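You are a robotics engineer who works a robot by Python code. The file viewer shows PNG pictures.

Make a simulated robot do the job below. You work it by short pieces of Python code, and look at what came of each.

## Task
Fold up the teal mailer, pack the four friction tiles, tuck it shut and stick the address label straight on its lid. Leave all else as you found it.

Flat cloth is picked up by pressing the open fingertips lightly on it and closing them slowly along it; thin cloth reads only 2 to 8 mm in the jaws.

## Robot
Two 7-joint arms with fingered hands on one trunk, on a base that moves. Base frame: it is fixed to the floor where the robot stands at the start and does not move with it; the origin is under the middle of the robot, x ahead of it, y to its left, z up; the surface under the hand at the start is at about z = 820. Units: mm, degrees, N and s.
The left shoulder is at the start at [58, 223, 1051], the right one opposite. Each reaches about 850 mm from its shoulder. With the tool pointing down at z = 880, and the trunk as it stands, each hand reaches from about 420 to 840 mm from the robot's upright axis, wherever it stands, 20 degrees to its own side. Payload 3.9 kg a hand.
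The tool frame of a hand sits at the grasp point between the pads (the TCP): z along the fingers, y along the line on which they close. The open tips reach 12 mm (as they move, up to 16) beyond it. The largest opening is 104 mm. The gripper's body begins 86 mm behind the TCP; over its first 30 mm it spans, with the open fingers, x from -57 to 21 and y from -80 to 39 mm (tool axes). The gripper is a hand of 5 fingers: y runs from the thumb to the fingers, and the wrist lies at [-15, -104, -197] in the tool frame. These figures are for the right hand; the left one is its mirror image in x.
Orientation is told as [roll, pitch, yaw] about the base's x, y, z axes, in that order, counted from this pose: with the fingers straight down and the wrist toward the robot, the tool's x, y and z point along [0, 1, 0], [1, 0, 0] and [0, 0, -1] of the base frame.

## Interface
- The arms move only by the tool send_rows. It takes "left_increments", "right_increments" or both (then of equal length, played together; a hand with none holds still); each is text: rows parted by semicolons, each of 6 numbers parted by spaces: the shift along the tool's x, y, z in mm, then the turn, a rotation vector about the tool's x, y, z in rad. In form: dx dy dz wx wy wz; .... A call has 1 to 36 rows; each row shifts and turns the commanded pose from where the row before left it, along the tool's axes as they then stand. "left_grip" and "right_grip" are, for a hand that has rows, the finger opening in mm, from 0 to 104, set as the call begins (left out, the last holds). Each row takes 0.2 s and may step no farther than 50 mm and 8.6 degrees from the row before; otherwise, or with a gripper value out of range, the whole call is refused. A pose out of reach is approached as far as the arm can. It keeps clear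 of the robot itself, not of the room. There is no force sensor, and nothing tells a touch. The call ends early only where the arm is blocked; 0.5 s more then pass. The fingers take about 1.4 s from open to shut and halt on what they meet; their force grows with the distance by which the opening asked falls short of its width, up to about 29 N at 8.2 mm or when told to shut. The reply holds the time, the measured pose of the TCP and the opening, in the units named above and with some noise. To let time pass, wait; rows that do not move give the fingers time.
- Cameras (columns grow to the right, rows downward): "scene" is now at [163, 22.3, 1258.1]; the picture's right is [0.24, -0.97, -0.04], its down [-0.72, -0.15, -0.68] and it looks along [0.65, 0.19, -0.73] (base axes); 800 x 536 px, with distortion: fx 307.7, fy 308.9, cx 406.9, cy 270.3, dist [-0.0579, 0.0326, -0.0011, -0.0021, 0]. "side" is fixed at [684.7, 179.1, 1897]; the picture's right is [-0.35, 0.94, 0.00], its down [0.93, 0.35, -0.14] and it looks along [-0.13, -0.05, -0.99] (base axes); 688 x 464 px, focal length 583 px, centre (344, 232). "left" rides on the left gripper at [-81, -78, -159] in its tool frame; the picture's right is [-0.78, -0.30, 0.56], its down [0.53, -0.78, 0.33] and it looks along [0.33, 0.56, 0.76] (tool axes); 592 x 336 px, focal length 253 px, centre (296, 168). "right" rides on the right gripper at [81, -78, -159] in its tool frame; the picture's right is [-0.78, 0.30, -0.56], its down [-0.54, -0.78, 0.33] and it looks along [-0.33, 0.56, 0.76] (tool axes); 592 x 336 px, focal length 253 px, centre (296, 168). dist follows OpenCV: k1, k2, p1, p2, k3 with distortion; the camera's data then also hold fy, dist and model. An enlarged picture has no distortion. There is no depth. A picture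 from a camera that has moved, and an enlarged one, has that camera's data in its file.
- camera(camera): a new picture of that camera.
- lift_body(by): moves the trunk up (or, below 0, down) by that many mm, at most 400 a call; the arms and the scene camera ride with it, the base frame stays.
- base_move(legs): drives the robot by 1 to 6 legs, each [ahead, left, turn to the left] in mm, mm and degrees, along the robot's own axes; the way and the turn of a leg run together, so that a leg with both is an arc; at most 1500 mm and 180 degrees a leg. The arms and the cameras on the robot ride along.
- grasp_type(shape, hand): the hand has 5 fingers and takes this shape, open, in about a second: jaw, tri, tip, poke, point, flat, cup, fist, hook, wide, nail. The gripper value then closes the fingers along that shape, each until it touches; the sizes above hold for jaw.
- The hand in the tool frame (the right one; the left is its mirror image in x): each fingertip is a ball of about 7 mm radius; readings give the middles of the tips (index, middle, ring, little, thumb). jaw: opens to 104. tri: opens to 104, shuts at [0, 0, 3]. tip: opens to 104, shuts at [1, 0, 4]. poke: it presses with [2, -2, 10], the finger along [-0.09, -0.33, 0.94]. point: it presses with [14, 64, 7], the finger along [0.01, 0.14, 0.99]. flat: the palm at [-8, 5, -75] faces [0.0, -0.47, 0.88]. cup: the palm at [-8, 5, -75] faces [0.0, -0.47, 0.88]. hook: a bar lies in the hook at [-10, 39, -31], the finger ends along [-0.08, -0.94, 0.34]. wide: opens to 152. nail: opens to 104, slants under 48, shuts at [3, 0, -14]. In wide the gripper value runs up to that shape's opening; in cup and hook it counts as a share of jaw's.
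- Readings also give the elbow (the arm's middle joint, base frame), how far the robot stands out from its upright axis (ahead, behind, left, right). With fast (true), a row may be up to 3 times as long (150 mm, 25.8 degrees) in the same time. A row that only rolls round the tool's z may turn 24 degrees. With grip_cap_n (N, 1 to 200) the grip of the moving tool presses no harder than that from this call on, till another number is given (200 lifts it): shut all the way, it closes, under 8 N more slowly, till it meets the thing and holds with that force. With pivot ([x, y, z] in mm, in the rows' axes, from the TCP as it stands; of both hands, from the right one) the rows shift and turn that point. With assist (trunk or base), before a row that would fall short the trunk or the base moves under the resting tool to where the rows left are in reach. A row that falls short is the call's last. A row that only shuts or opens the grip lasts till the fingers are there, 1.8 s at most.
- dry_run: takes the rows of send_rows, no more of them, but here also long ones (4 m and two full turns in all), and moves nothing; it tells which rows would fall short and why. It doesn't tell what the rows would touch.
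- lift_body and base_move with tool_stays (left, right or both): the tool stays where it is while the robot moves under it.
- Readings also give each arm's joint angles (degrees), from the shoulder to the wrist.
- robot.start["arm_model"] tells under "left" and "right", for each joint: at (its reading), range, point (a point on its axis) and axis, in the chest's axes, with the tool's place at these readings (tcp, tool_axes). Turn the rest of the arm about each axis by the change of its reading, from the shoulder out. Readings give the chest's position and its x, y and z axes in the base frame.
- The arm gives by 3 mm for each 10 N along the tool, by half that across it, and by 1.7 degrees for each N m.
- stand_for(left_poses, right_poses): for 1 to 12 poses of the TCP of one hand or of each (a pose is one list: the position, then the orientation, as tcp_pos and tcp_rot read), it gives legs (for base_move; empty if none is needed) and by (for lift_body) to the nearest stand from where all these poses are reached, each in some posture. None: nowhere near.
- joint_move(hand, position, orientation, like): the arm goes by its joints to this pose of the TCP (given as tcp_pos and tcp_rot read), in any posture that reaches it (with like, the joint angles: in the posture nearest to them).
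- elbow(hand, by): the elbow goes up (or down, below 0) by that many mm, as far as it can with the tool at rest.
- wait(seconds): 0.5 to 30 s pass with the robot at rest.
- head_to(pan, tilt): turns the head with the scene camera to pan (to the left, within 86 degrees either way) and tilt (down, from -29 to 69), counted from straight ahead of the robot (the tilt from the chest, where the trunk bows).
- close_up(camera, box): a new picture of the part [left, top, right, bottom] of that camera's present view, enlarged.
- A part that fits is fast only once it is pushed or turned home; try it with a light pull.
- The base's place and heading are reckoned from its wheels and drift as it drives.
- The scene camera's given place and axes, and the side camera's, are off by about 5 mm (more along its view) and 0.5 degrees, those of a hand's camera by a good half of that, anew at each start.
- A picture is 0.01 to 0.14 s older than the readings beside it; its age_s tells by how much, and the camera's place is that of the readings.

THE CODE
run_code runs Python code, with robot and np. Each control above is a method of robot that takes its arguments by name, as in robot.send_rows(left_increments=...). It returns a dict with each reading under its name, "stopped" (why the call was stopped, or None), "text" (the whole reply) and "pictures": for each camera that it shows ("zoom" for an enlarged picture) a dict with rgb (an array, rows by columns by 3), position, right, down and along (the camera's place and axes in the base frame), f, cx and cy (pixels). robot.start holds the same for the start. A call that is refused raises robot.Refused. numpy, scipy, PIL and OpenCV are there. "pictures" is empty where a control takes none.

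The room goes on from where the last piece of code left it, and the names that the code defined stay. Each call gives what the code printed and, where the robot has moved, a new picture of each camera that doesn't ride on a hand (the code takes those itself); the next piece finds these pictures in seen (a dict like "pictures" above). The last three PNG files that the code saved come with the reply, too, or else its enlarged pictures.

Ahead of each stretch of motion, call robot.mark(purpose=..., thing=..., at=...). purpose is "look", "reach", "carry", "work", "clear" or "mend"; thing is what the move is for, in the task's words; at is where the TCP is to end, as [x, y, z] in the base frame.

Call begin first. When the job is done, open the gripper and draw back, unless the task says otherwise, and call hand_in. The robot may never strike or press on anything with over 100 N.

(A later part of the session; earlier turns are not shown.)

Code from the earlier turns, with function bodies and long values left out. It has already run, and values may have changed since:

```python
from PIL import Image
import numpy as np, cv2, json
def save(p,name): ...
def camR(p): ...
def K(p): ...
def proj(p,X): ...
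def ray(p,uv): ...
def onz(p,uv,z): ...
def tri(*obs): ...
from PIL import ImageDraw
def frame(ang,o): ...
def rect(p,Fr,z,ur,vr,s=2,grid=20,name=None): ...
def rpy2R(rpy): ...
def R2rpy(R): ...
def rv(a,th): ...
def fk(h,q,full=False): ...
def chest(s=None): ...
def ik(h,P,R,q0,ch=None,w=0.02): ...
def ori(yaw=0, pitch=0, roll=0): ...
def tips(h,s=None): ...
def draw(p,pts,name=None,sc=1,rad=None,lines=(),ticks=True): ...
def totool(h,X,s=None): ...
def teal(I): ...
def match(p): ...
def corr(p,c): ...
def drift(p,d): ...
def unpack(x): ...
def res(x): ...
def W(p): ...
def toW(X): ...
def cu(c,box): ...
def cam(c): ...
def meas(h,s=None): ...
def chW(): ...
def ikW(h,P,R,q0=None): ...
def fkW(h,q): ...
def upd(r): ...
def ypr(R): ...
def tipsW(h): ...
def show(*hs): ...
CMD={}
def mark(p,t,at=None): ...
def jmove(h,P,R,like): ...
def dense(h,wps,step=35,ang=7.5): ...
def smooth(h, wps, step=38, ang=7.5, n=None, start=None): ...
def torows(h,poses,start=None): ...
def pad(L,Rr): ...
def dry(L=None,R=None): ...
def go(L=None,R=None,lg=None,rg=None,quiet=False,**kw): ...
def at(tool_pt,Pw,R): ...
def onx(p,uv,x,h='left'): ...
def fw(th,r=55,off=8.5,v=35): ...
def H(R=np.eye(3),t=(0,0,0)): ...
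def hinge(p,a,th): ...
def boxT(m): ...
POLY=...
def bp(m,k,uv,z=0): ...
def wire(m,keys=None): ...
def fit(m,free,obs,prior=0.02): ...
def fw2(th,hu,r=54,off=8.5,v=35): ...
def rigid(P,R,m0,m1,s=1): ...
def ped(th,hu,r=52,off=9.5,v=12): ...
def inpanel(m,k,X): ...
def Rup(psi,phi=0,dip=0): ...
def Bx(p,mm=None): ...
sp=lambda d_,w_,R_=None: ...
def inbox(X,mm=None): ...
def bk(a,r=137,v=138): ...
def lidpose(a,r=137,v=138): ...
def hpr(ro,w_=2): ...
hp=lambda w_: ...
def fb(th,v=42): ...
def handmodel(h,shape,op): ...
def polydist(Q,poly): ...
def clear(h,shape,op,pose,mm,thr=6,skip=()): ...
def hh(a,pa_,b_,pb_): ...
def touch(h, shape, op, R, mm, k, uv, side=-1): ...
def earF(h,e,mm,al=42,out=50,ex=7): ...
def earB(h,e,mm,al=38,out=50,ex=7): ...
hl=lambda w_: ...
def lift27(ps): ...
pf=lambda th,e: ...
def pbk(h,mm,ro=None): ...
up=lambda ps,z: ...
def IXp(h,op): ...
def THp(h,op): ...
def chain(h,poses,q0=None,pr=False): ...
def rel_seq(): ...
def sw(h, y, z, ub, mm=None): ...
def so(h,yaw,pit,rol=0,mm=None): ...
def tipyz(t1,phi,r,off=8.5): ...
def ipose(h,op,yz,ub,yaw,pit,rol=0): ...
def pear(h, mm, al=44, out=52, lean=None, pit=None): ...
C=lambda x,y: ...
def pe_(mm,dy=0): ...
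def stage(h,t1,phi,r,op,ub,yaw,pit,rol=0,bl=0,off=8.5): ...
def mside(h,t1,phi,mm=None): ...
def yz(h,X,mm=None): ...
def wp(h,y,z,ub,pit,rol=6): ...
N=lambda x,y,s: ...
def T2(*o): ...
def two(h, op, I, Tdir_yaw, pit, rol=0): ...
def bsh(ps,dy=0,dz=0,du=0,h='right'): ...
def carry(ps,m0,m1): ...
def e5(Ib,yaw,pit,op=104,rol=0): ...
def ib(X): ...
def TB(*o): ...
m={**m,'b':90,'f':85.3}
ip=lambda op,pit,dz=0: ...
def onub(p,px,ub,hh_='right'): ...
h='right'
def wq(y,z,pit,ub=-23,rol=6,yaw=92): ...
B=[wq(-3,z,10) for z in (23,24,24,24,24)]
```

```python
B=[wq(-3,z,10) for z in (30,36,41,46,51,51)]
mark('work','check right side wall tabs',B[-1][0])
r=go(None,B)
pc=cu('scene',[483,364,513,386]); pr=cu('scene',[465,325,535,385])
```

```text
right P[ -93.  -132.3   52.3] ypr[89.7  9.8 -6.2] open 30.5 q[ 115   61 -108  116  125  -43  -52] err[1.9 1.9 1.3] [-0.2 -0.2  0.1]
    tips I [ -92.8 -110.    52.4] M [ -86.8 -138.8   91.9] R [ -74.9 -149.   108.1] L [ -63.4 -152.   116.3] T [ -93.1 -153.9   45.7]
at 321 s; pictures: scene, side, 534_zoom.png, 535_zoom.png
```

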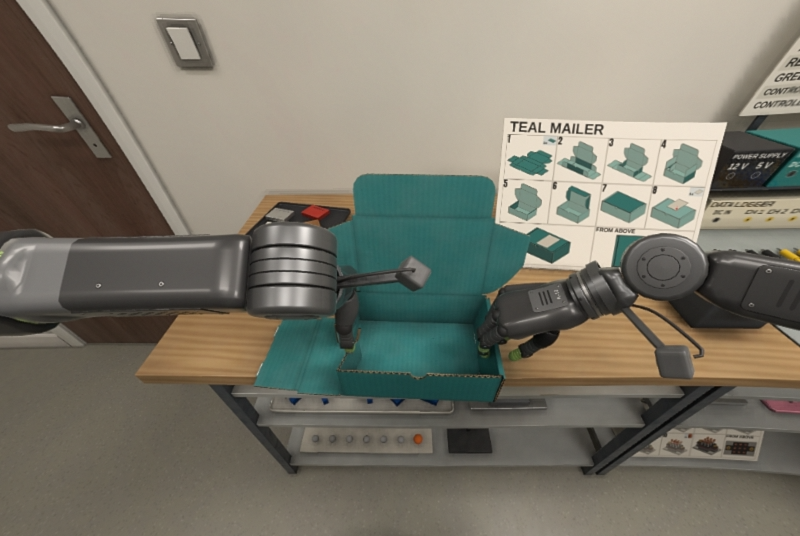

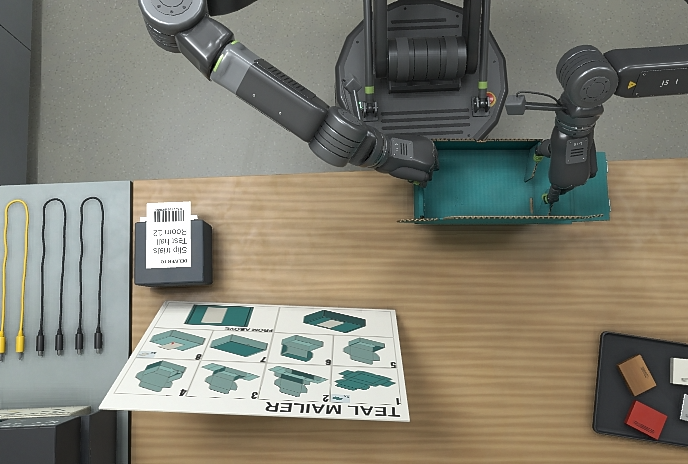

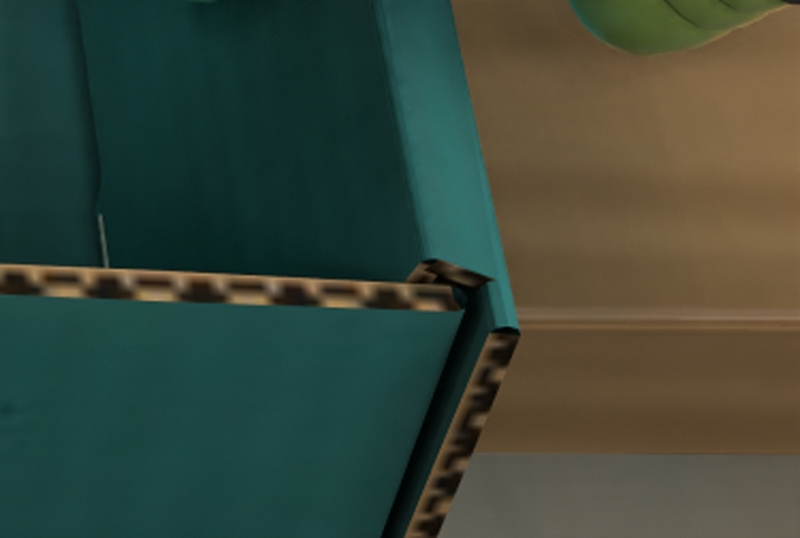

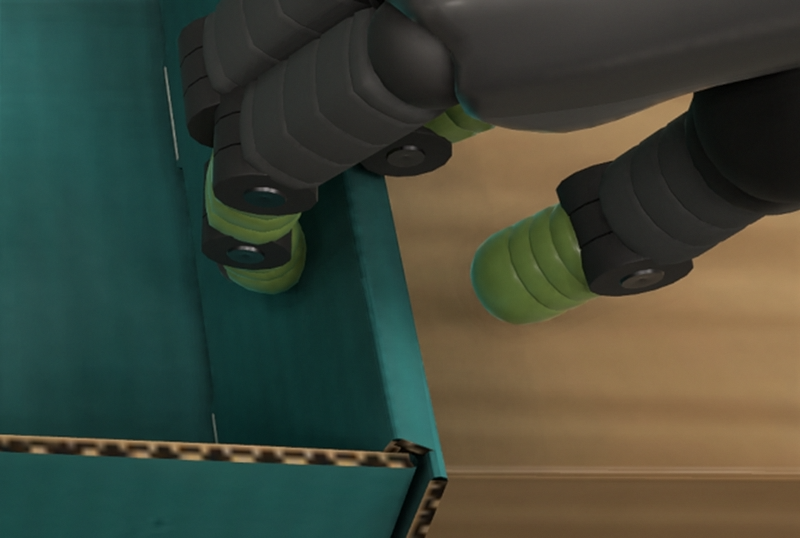

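```python
show()
ps=cu('side',[385,105,625,250]); pc=cu('scene',[320,280,530,420]); pl=cam('left')
def wl(m,keys): 
    return wire(m,keys)
draw(ps,[],'a.png',sc=1.5); draw(pc,[],'b.png',sc=1.3); draw(pl,[],'c.png',sc=1.5)
```

```text
left P[-62.9  90.3  74.2] ypr[ 6.7 -0.9 -0.1] open 57.9 q[108  36 -90 124  62 -93  93] err[-2.8 -0.   8.1] [-0.2  0.6  0.1]
    tips I [-27.6  94.2  69.8] M [-67.9  98.6 122. ] R [-71.4 115.1 128.7] L [-73.9 124.9 135.8] T [-101.2   86.3   71.8]
right P[ -93.  -132.3   52.3] ypr[89.7  9.8 -6.2] open 30.5 q[ 115   61 -108  116  125  -43  -52] err[1.9 1.9 1.3] [-0.2 -0.2  0.1]
    tips I [ -92.8 -110.    52.4] M [ -86.8 -138.8   91.9] R [ -74.9 -149.   108.1] L [ -63.4 -152.   116.3] T [ -93.1 -153.9   45.7]
at 321 s; pictures: a.png, b.png, c.png
```

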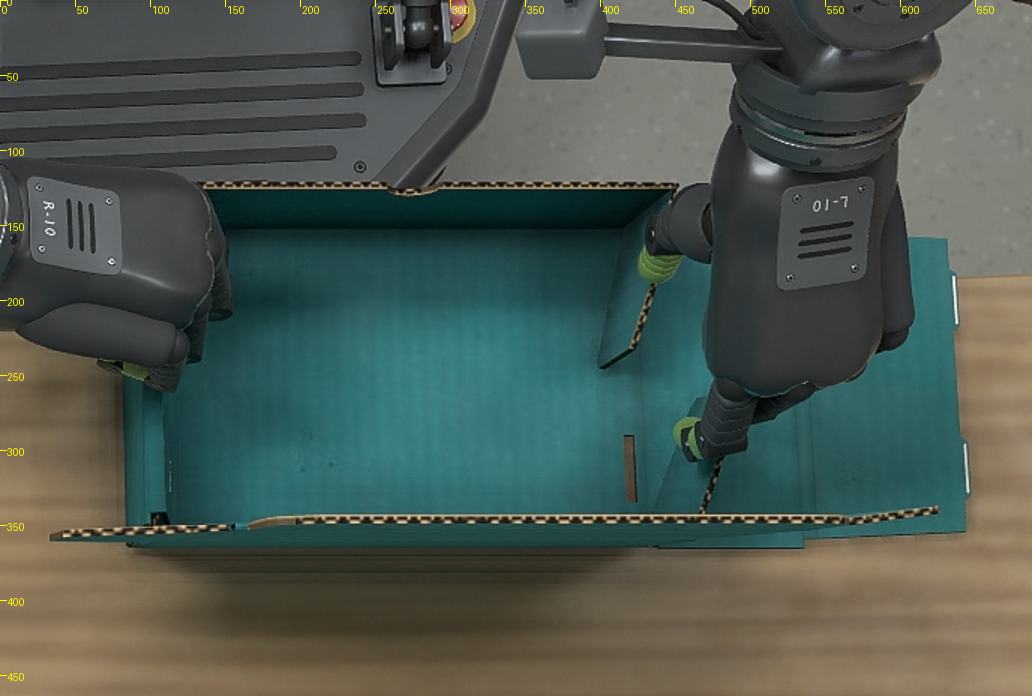

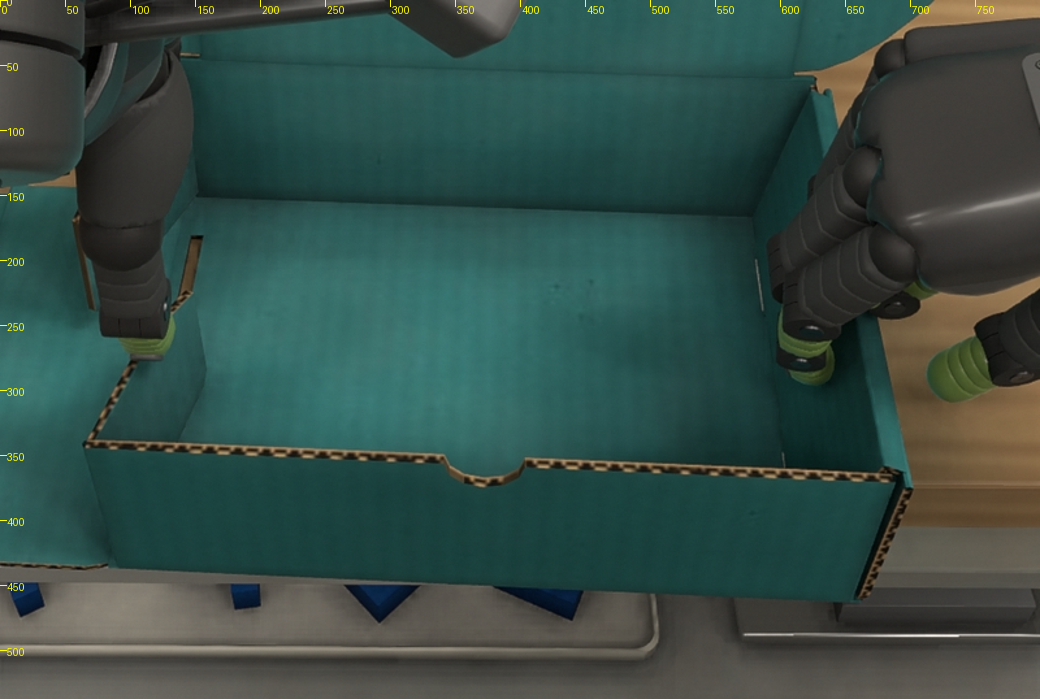

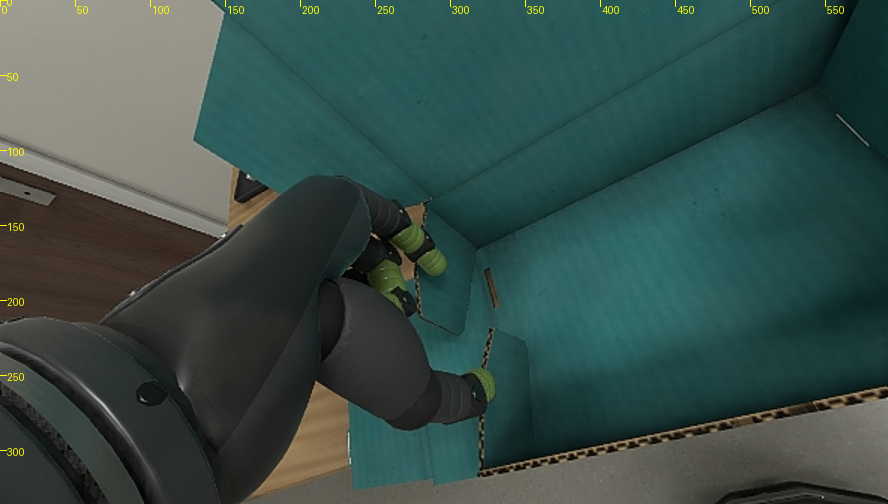

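```python
print(POLY)
for p,nm,sc in ((ps,'a.png',1.5),(pc,'b.png',1.3)):
    draw(p,[],nm,sc=sc,lines=wire({**m,'v':-15.5,'yaw':-1.2,'b':84,'f':91,'efl':102,'ebl':70},['base','f','b','efl','ebl','l3','lid','t','wl','wr']))
```

```text
{'base': [(-72, -112.5), (72, -112.5), (72, 112.5), (-72, 112.5)], 'f': [(-72, -110), (-139, -110), (-139, -10), (-129, 0), (-139, 10), (-139, 110), (-72, 110)], 'b': [(72, -110), (140, -110), (140, 110), (72, 110)], 'lid': [(140, -102), (279, -102), (279, 102), (140, 102)], 't': [(279, -97), (322, -97), (335, -91), (340, -79), (340, 79), (335, 91), (322, 97), (279, 97)], 'efl': [(-75, 110), (-137, 110), (-134, 152), (-121, 178), (-79, 178), (-75, 174)], 'ebl': [(75, 110), (137, 110), (134, 152), (121, 178), (79, 178), (75, 174)], 'wl': [(141, 102), (144, 116), (153, 129), (173, 146), (200, 160), (252, 160), (272, 102)], 'l1': [(-73, 112.5), (73, 112.5), (73, 180.5), (-73, 180.5)], 'l2': [(-69, 180.5), (69, 180.5), (69, 186.5), (-69, 186.5)], 'l3': [(-69, 186.5), (69, 186.5), (66.5, 251.5), (52, 251.5), (50, 255), (26, 255), (24, 251.5), (-24, 251.5), (-26, 255), (-50, 255), (-52, 251.5), (-66.5, 251.5)], 'efr': [(-75, -110), (-137, -110), (-134, -152), (-121, -178), (-79, -178), (-75, -174)], 'ebr': [(75, -110), (137, -110), (134, -152), (121, -178), (79, -178), (75, -174)], 'wr': [(141, -102), (144, -116), (153, -129), (173, -146), (200, -160), (252, -160), (272, -102)], 'r1': [(-73, -112.5), (73, -112.5), (73, -180.5), (-73, -180.5)], 'r2': [(-69, -180.5), (69, -180.5), (69, -186.5), (-69, -186.5)], 'r3': [(-69, -186.5), (69, -186.5), (66.5, -251.5), (52, -251.5), (50, -255), (26, -255), (24, -251.5), (-24, -251.5), (-26, -255), (-50, -255), (-52, -251.5), (-66.5, -251.5)]}
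at 321 s; pictures: a.png, b.png
```

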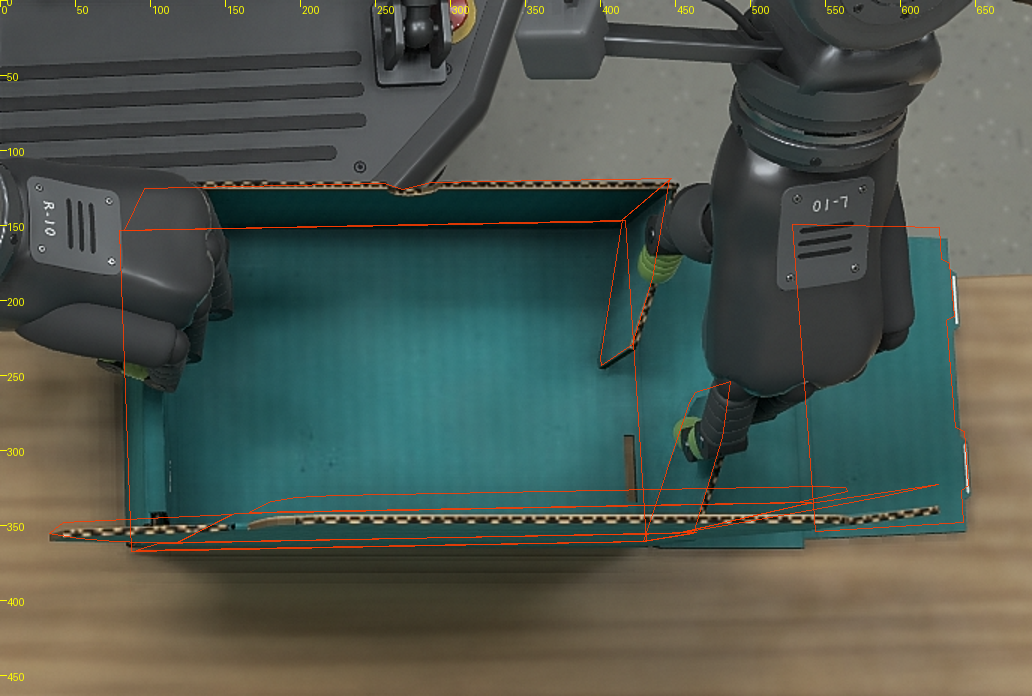

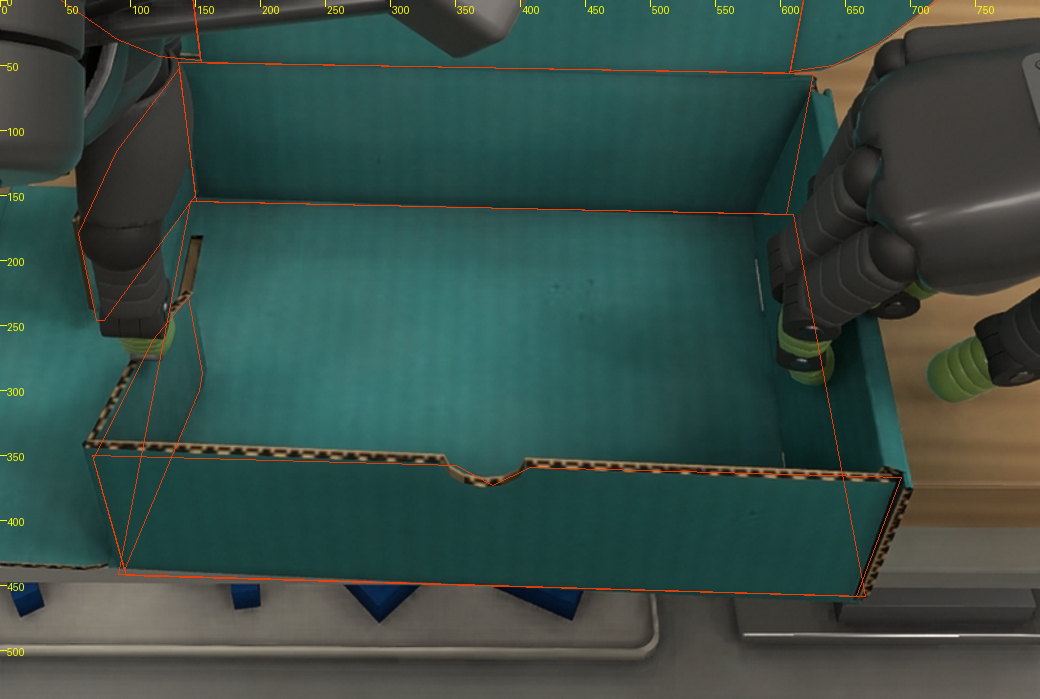

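```python
a=1.5;b=1.3
obs=[(ps,'l3',(-66.5,251.5),np.array([947,239])/a),(ps,'l3',(66.5,251.5),np.array([965,532])/a),(ps,'l1',(73,180.5),np.array([803,548])/a),
(ps,'f',(-139,110),np.array([677,186])/a),(ps,'r1',(73,-112.5),np.array([128,546])/a),
(ps,'efl',(-121,178),np.array([633,348])/a),(ps,'t',(340,79),np.array([800,519])/a),
(pc,'f',(-139,110),np.array([88,443])/b),(pc,'f',(-139,-110),np.array([897,476])/b),(pc,'b',(140,-110),np.array([813,77])/b),
(pc,'r1',(-73,-180.5),np.array([908,488])/b),(pc,'r1',(73,-180.5),np.array([829,92])/b),(pc,'r1',(-73,-112.5),np.array([864,598])/b)]
obs=[o for o in obs if o[1]!='t']
m2=fit({**m,'v':-14,'yaw':-2.3,'b':83,'f':91,'efl':102,'ebl':70},['u','v','yaw','f','b','efl','r1'],obs)
for p,nm,sc in ((ps,'a.png',1.5),(pc,'b.png',1.3)):
    draw(p,[],nm,sc=sc,lines=wire(m2,['base','f','b','efl','ebl','l3','lid','t','r1']))
```

```text
{'u': -67.2, 'v': -14.6, 'yaw': -2.2, 'f': 92.0, 'b': 83.6, 'efl': 102.7, 'r1': 89.3} res [1.4 0.6 0.3 0.2 1.8 1.3 0.5 1.1 0.7 0.5 0.8 2.5]
at 321 s; pictures: a.png, b.png
```

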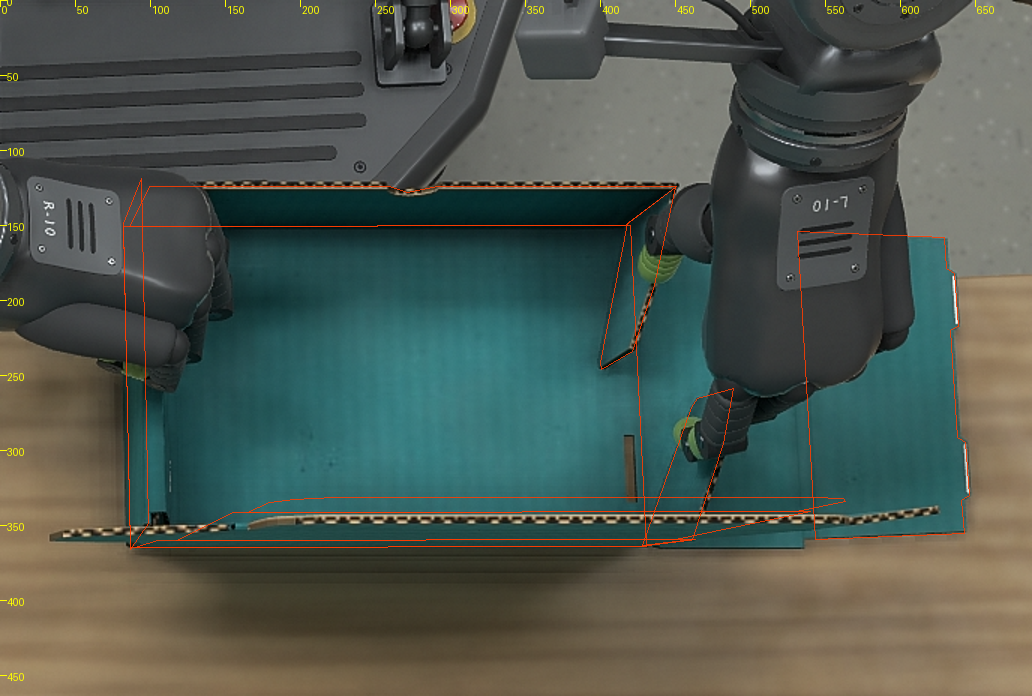

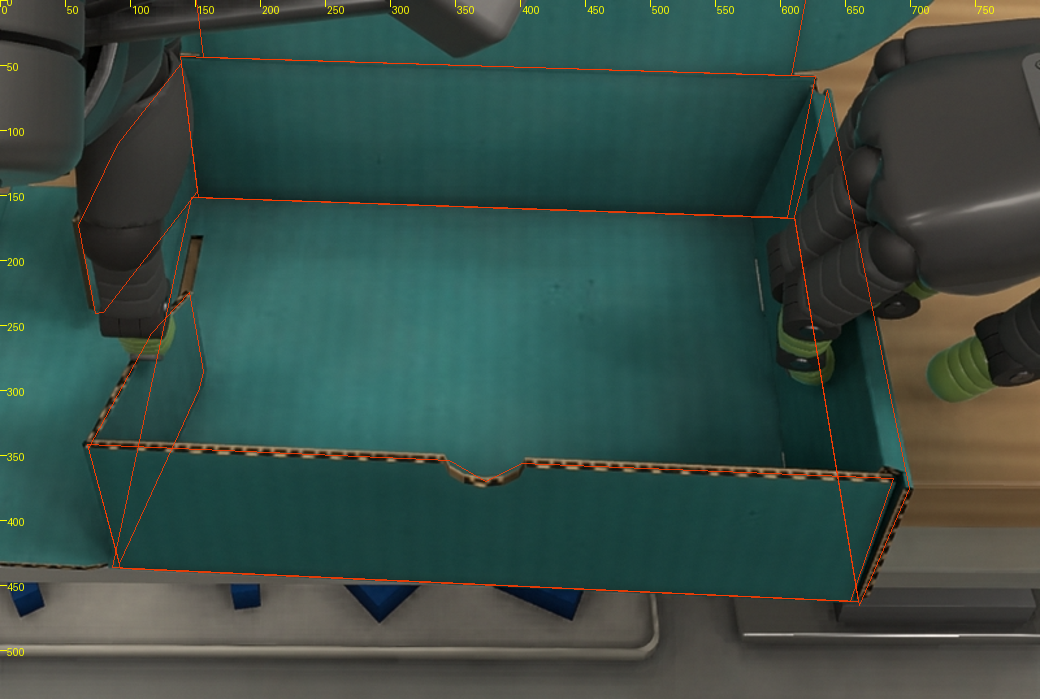

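```python
m.update({k:m2[k] for k in ('u','v','yaw','f','b','efl')}); m['lid']=-2
A=[wq(-2,55,7),wq(-4.5,55,3),wq(-4,53,3),wq(-3.5,50,3),wq(-3,47,3),wq(-3,45,3),wq(-3,45,3)]
A=[(sw(h,6,54,-23),so(h,92,9,6))]+A
print(dry(None,A))
mark('mend','mailer right side wall tabs',A[-1][0])
r=go(None,A[:2],quiet=True)
r=go(None,A[2:],rg=0,grip_cap_n=8)
pc=cu('scene',[465,325,535,385]); pr=cu('right',[230,130,370,270])
```

```text
every row is in reach
right fingertips at the last pose, as now bent (base frame): [[380.0, 244.0, 863.0], [394.0, 223.0, 909.0], [409.0, 222.0, 923.0], [420.0, 225.0, 930.0], [397.0, 203.0, 861.0]]
right P[ -94.4 -123.9   45.9] ypr[89.7  3.1 -6.1] open 19.8 q[ 118   55 -110  117  118  -44  -42] err[-0.  -0.8  0.9] [ 0.1 -0.1 -0.1]
    tips I [ -93.  -109.4   44.2] M [ -91.3 -129.3  101.7] R [ -76.6 -134.2  110.5] L [ -66.1 -134.   115.9] T [ -94.8 -134.8   43. ]
at 324 s; pictures: scene, side, 543_zoom.png, 544_zoom.png
```

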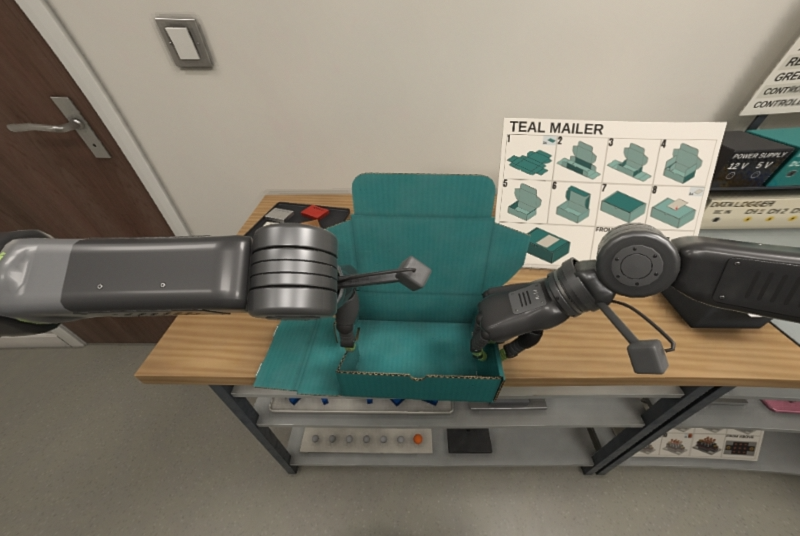

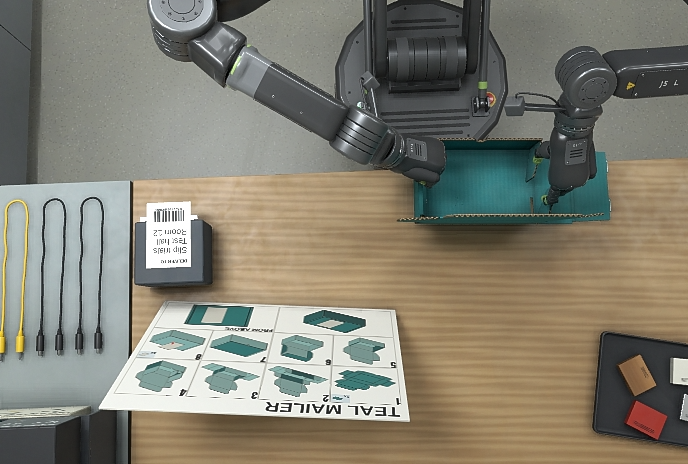

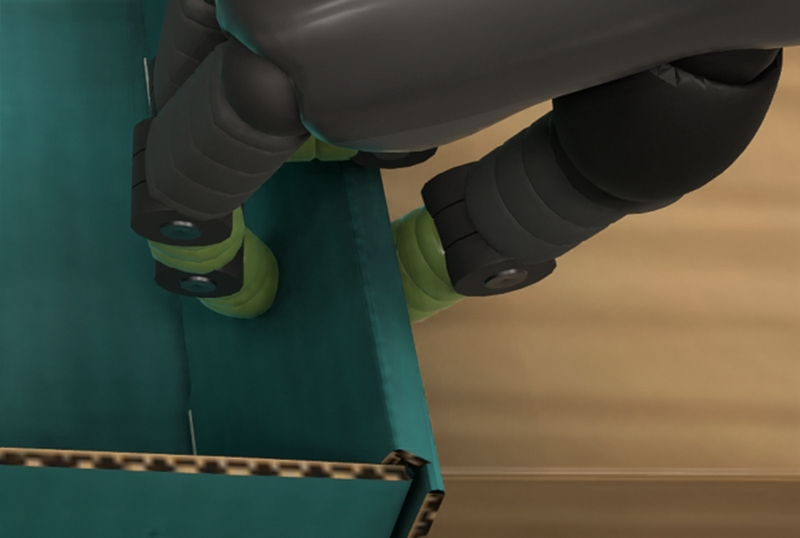

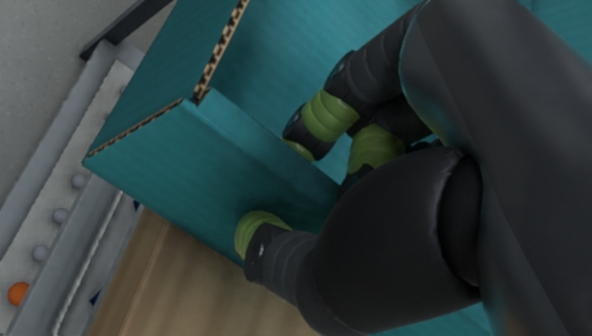

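```python
def box_at(c,Xw,half):
    p=cam(c); x,y=proj(p,W(np.array(Xw)))[0]; return [x-half*1.5,y-half,x+half*1.5,y+half]
t1=bp(m,'l3',(38,253.5)); t0=bp(m,'l3',(-38,253.5))
a=cu('side',box_at('side',t1,16)); b=cu('left',box_at('left',t0,22)); c=cu('scene',box_at('scene',t0,22))
```

```text
at 324 s; pictures: 547_zoom.png, 549_zoom.png, 551_zoom.png
```

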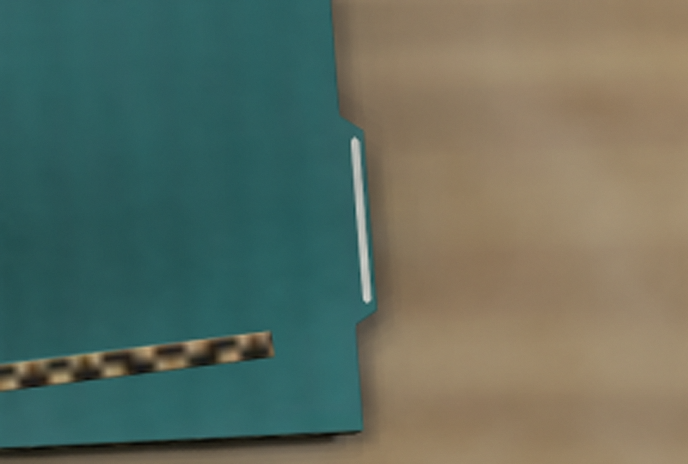

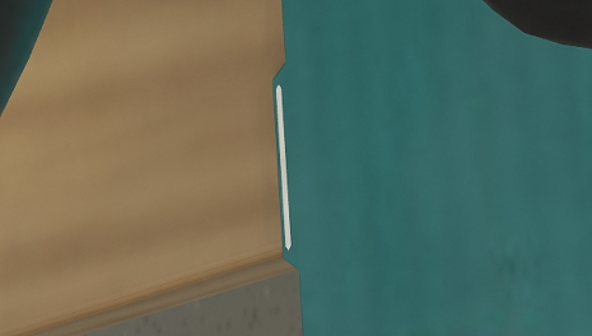

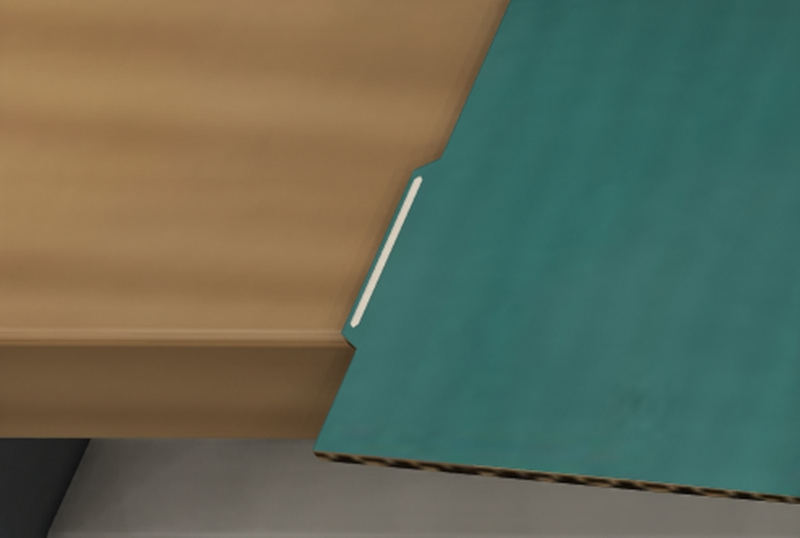

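```python
pl0=CMD['left']
L=[up(pl0,z) for z in (4,8,9.5,9.5)]
mark('work','mailer front wall',L[-1][0])
r=go(L,None,grip_cap_n=3)
B=[wq(-3,z,5) for z in (44,43,43,43)]
mark('work','mailer right side wall tabs',B[-1][0])
r=go(None,B,rg=0,grip_cap_n=17)
pc=cu('scene',[478,364,508,386]); pr=cu('right',[240,135,290,175])
```

```text
left P[-62.5  90.2  76.4] ypr[ 6.6 -0.4  0.1] open 58.0 q[109  36 -91 124  62 -92  94] err[-2.4 -0.2  0.8] [ 0.1  0.1 -0. ]
    tips I [-27.2  94.   72.4] M [-67.9  98.2 124.1] R [-71.4 114.7 131. ] L [-74.  124.5 138. ] T [-100.6   86.5   73.6]
right P[ -92.6 -122.7   43.8] ypr[89.6  4.9 -6.1] open 14.3 q[ 116   56 -110  117  119  -44  -44] err[1.8 0.4 0.8] [-0.1 -0.1 -0.2]
    tips I [ -93.8 -110.7   42.4] M [ -90.2 -129.5  102.1] R [ -74.3 -132.9  111.4] L [ -63.5 -133.7  117.3] T [ -92.5 -130.2   42.3]
at 326 s; pictures: scene, side, 554_zoom.png, 555_zoom.png
```

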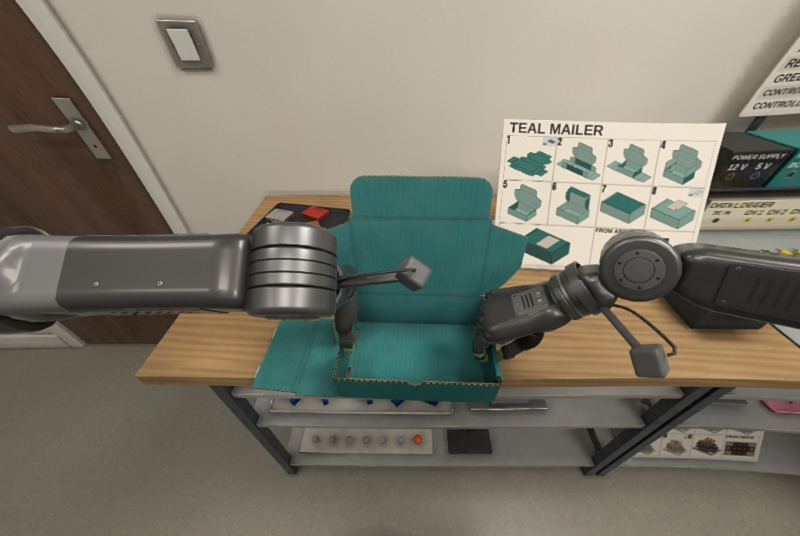

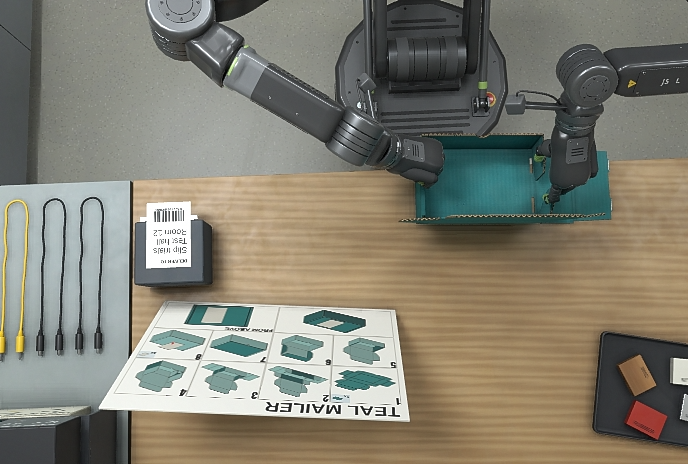

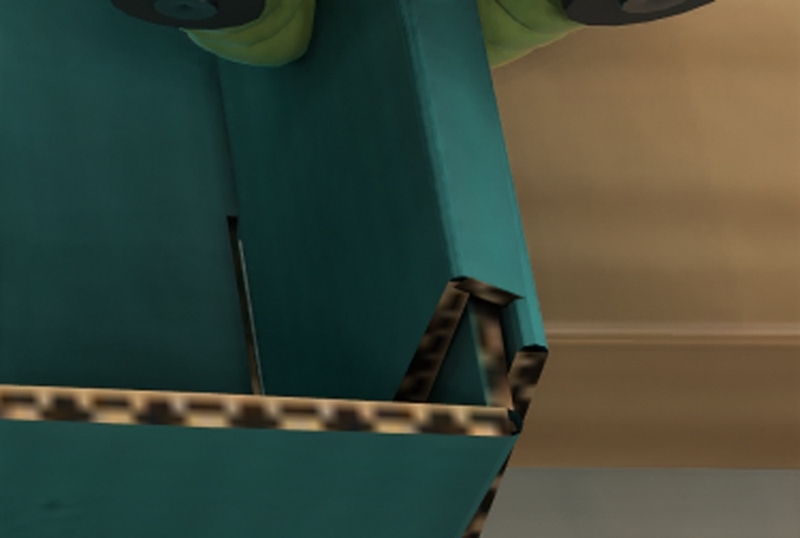

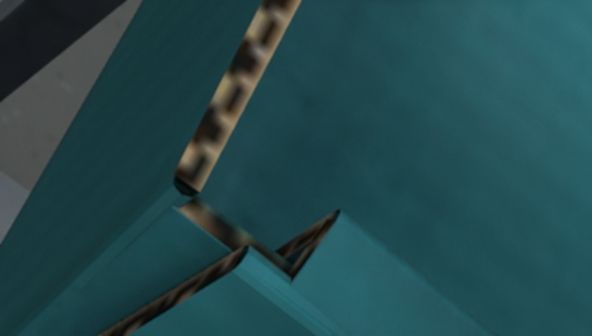

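```python
B=[wq(-3,z,5) for z in (39,35,31,28,28)]
r=go(None,B,grip_cap_n=17,quiet=True)
B=[wq(-3,z,5) for z in (26,24,23,23)]
r=go(None,B,grip_cap_n=11)
pc=cu('scene',[478,364,508,386]); pr=cu('right',[240,135,290,175]); pq=cu('scene',[460,325,530,385])
```

```text
right P[ -93.8 -120.9   40.3] ypr[89.6  5.4 -7. ] open 15.8 q[ 115   56 -110  116  118  -42  -45] err[ 0.6  2.2 17.3] [ 0.4 -1.  -0.3]
    tips I [ -95.1 -111.4   38.2] M [ -91.9 -127.1  101.4] R [ -76.6 -131.7  108.1] L [ -65.8 -132.6  114.1] T [ -93.7 -130.4   38. ]
at 328 s; pictures: scene, side, 559_zoom.png, 560_zoom.png, 561_zoom.png
```

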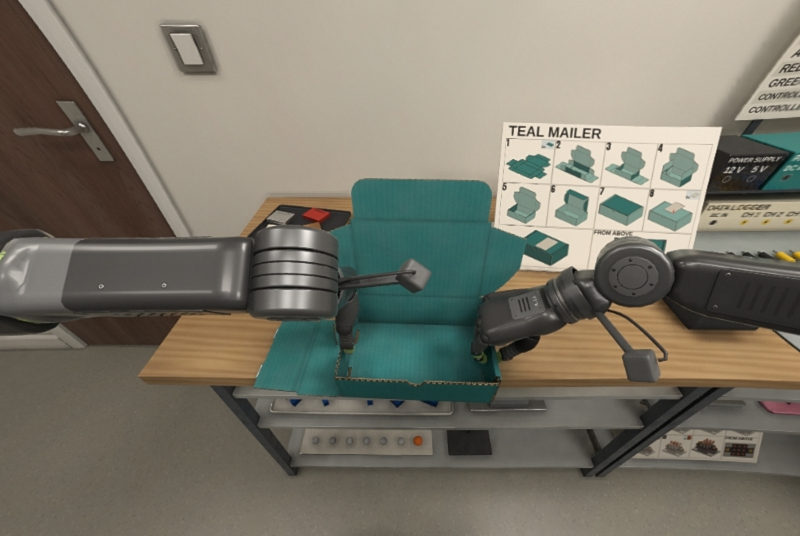

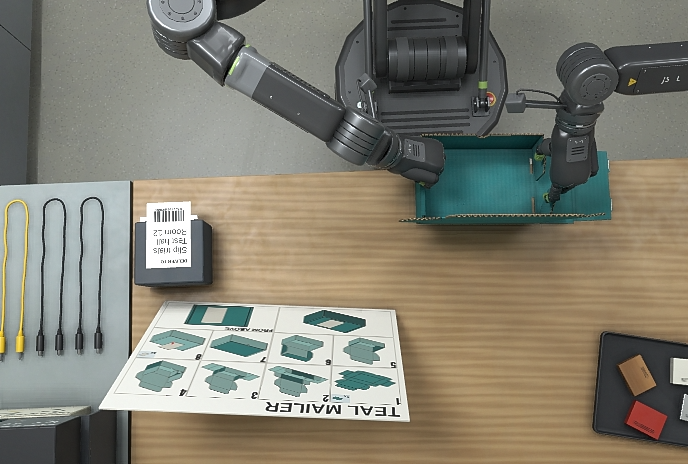

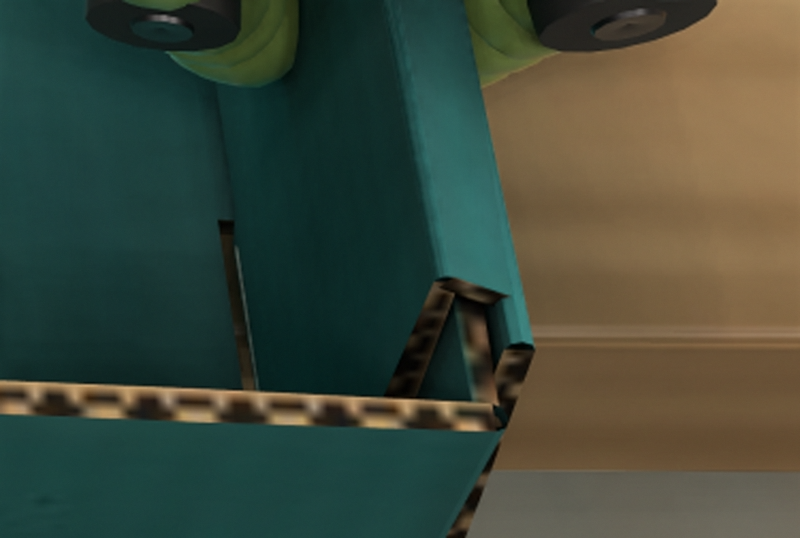

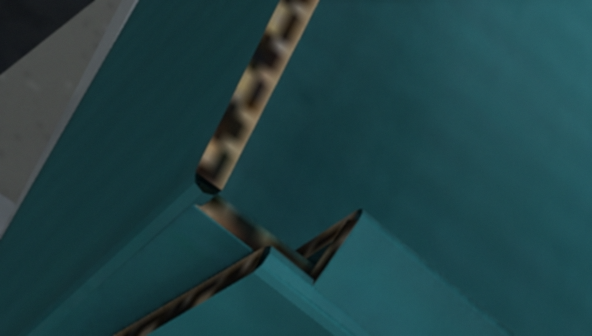

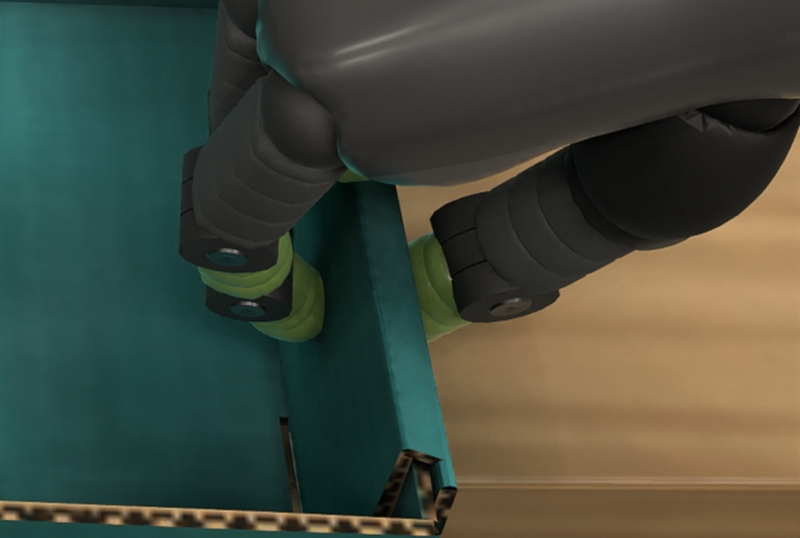

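```python
def crop(p,cx,cy,half,name,sc=6,pts=(),lines=()):
    I=Image.fromarray(p['rgb']).crop((cx-half,cy-half,cx+half,cy+half)).resize((2*half*sc,2*half*sc),Image.BICUBIC)
    a=np.asarray(I).astype(float); a=255*(a/255)**0.7; I=Image.fromarray(a.astype(np.uint8)); d=ImageDraw.Draw(I,'RGBA')
    for x in range((cx-half)//10*10+10,cx+half,10):
        X=(x-cx+half+0.5)*sc; d.line([(X,0),(X,8)],fill=(255,255,0)); d.text((X+2,6),str(x),fill=(255,255,0))
    for y in range((cy-half)//10*10+10,cy+half,10):
        Y=(y-cy+half+0.5)*sc; d.line([(0,Y),(8,Y)],fill=(255,255,0)); d.text((9,Y-4),str(y),fill=(255,255,0))
    for L in lines:
        uv=(proj(p,L)-[cx-half-0.5,cy-half-0.5])*sc; d.line([tuple(a) for a in uv],fill=(255,0,0,200))
    I.save(name); return I
pc0=pc; pr0=pr
crop(pc,478,310,60,'a.png',7); crop(pc,240,250,50,'b.png',8); crop(pr,310,250,70,'c.png',6)
```

```text
at 328 s; pictures: a.png, b.png, c.png
```

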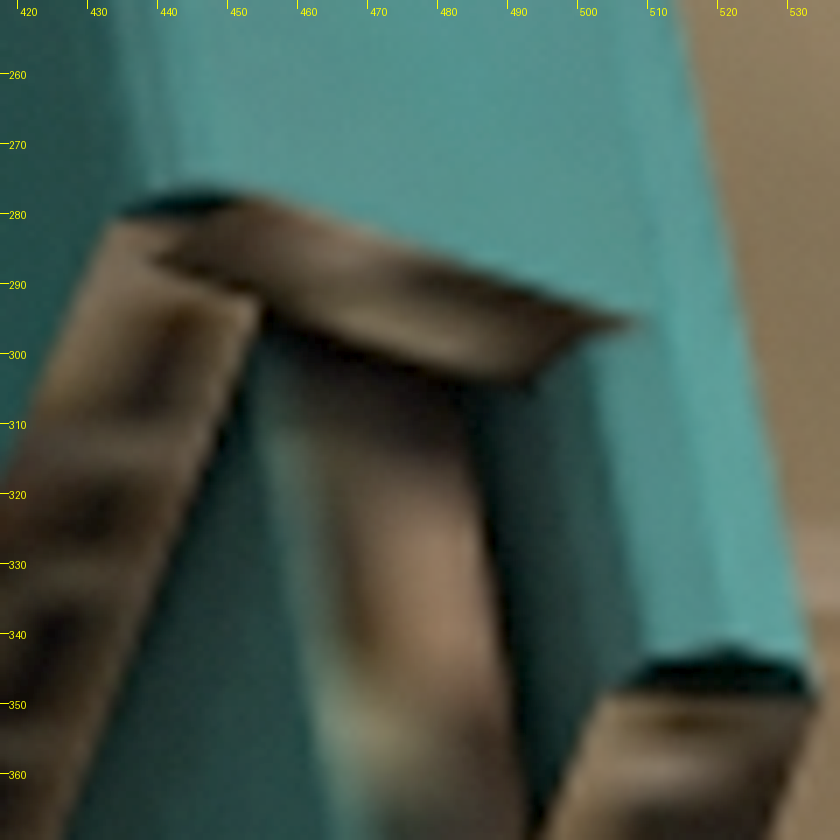

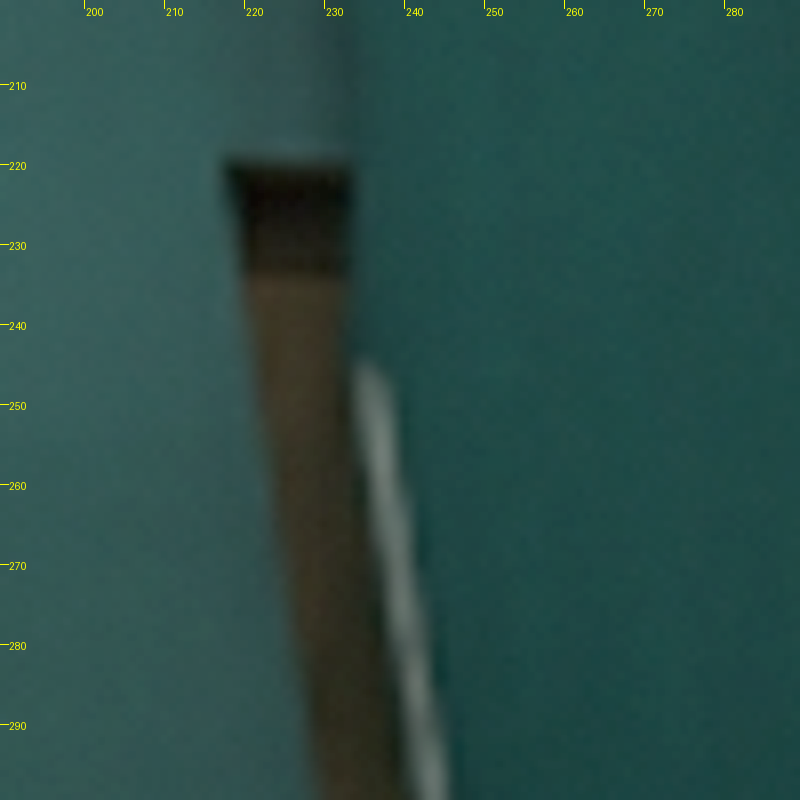

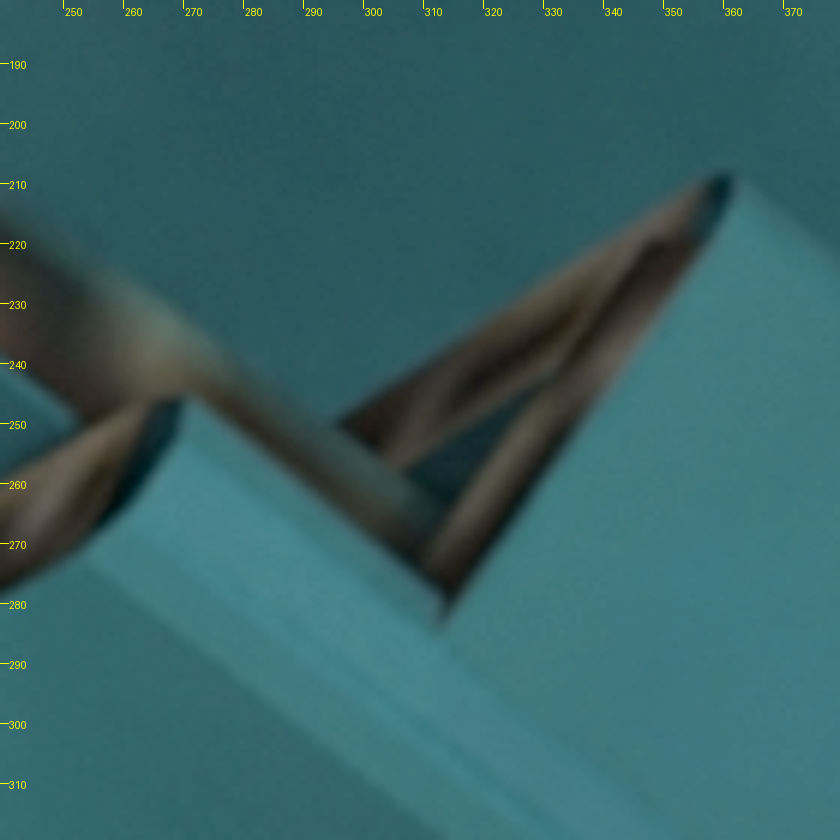

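```python
np.set_printoptions(precision=2,suppress=True)
for px in [(452,277),(510,295.5),(438,286.5),(494,305.5),(433,280.5),(455,293)]: print(px,onub(pc,np.array(px,float),-69,h))
for px in [(503,349),(534,349.5)]: print(px,onub(pc,np.array(px,float),-73,h))
for px in [(217,219.5),(220,234),(234,219.5)]: print(px,onub(pc,np.array(px,float),-24,h))
for ub in (-26.5,-27,-27.5): print(ub,onub(pc,np.array((235.5,245.)),ub,h))
print(TB((pc,(452,277)),(pr,(358,217))) if False else '')
```

```text
(452, 277) [ -8.5  72.5 -69. ]
(510, 295.5) [ -3.2  69.9 -69. ]
(438, 286.5) [ -9.4  70.8 -69. ]
(494, 305.5) [ -4.2  68.2 -69. ]
(433, 280.5) [-10.   71.8 -69. ]
(455, 293) [ -7.8  69.9 -69. ]
(503, 349) [ -4.1  68.1 -73. ]
(534, 349.5) [ -1.5  68.3 -73. ]
(217, 219.5) [-12.    4.6 -24. ]
(220, 234) [-11.3   1.8 -24. ]
(234, 219.5) [-10.3   4.7 -24. ]
-26.5 [-10.4   4.1 -26.5]
-27 [-10.6   5.  -27. ]
-27.5 [-10.8   5.8 -27.5]
at 328 s; pictures: none, as the robot has not moved
```

```python
B=[wq(y,z,5) for y,z in ((-5,22.5),(-7,22),(-9,21),(-10,20.5),(-10,20.5))]
mark('work','mailer right side wall tabs',B[-1][0])
r=go(None,B,grip_cap_n=11)
pc=cu('scene',[476,362,506,384]); 
crop(pc,478,310,90,'a.png',5)
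```

```text
right P[ -93.85 -117.19   38.2 ] ypr[89.5  5.3 -7.2] open 16.4 q[ 115   55 -110  117  117  -41  -44] err[ 0.27 -1.05 17.7 ] [ 0.29 -1.2  -0.41]
    tips I [ -96.2  -110.02   38.05] M [ -93.27 -125.35  101.2 ] R [ -76.9  -127.85  106.1 ] L [ -66.19 -128.81  112.13] T [ -94.02 -129.29   34.44]
at 330 s; pictures: scene, side, a.png
```

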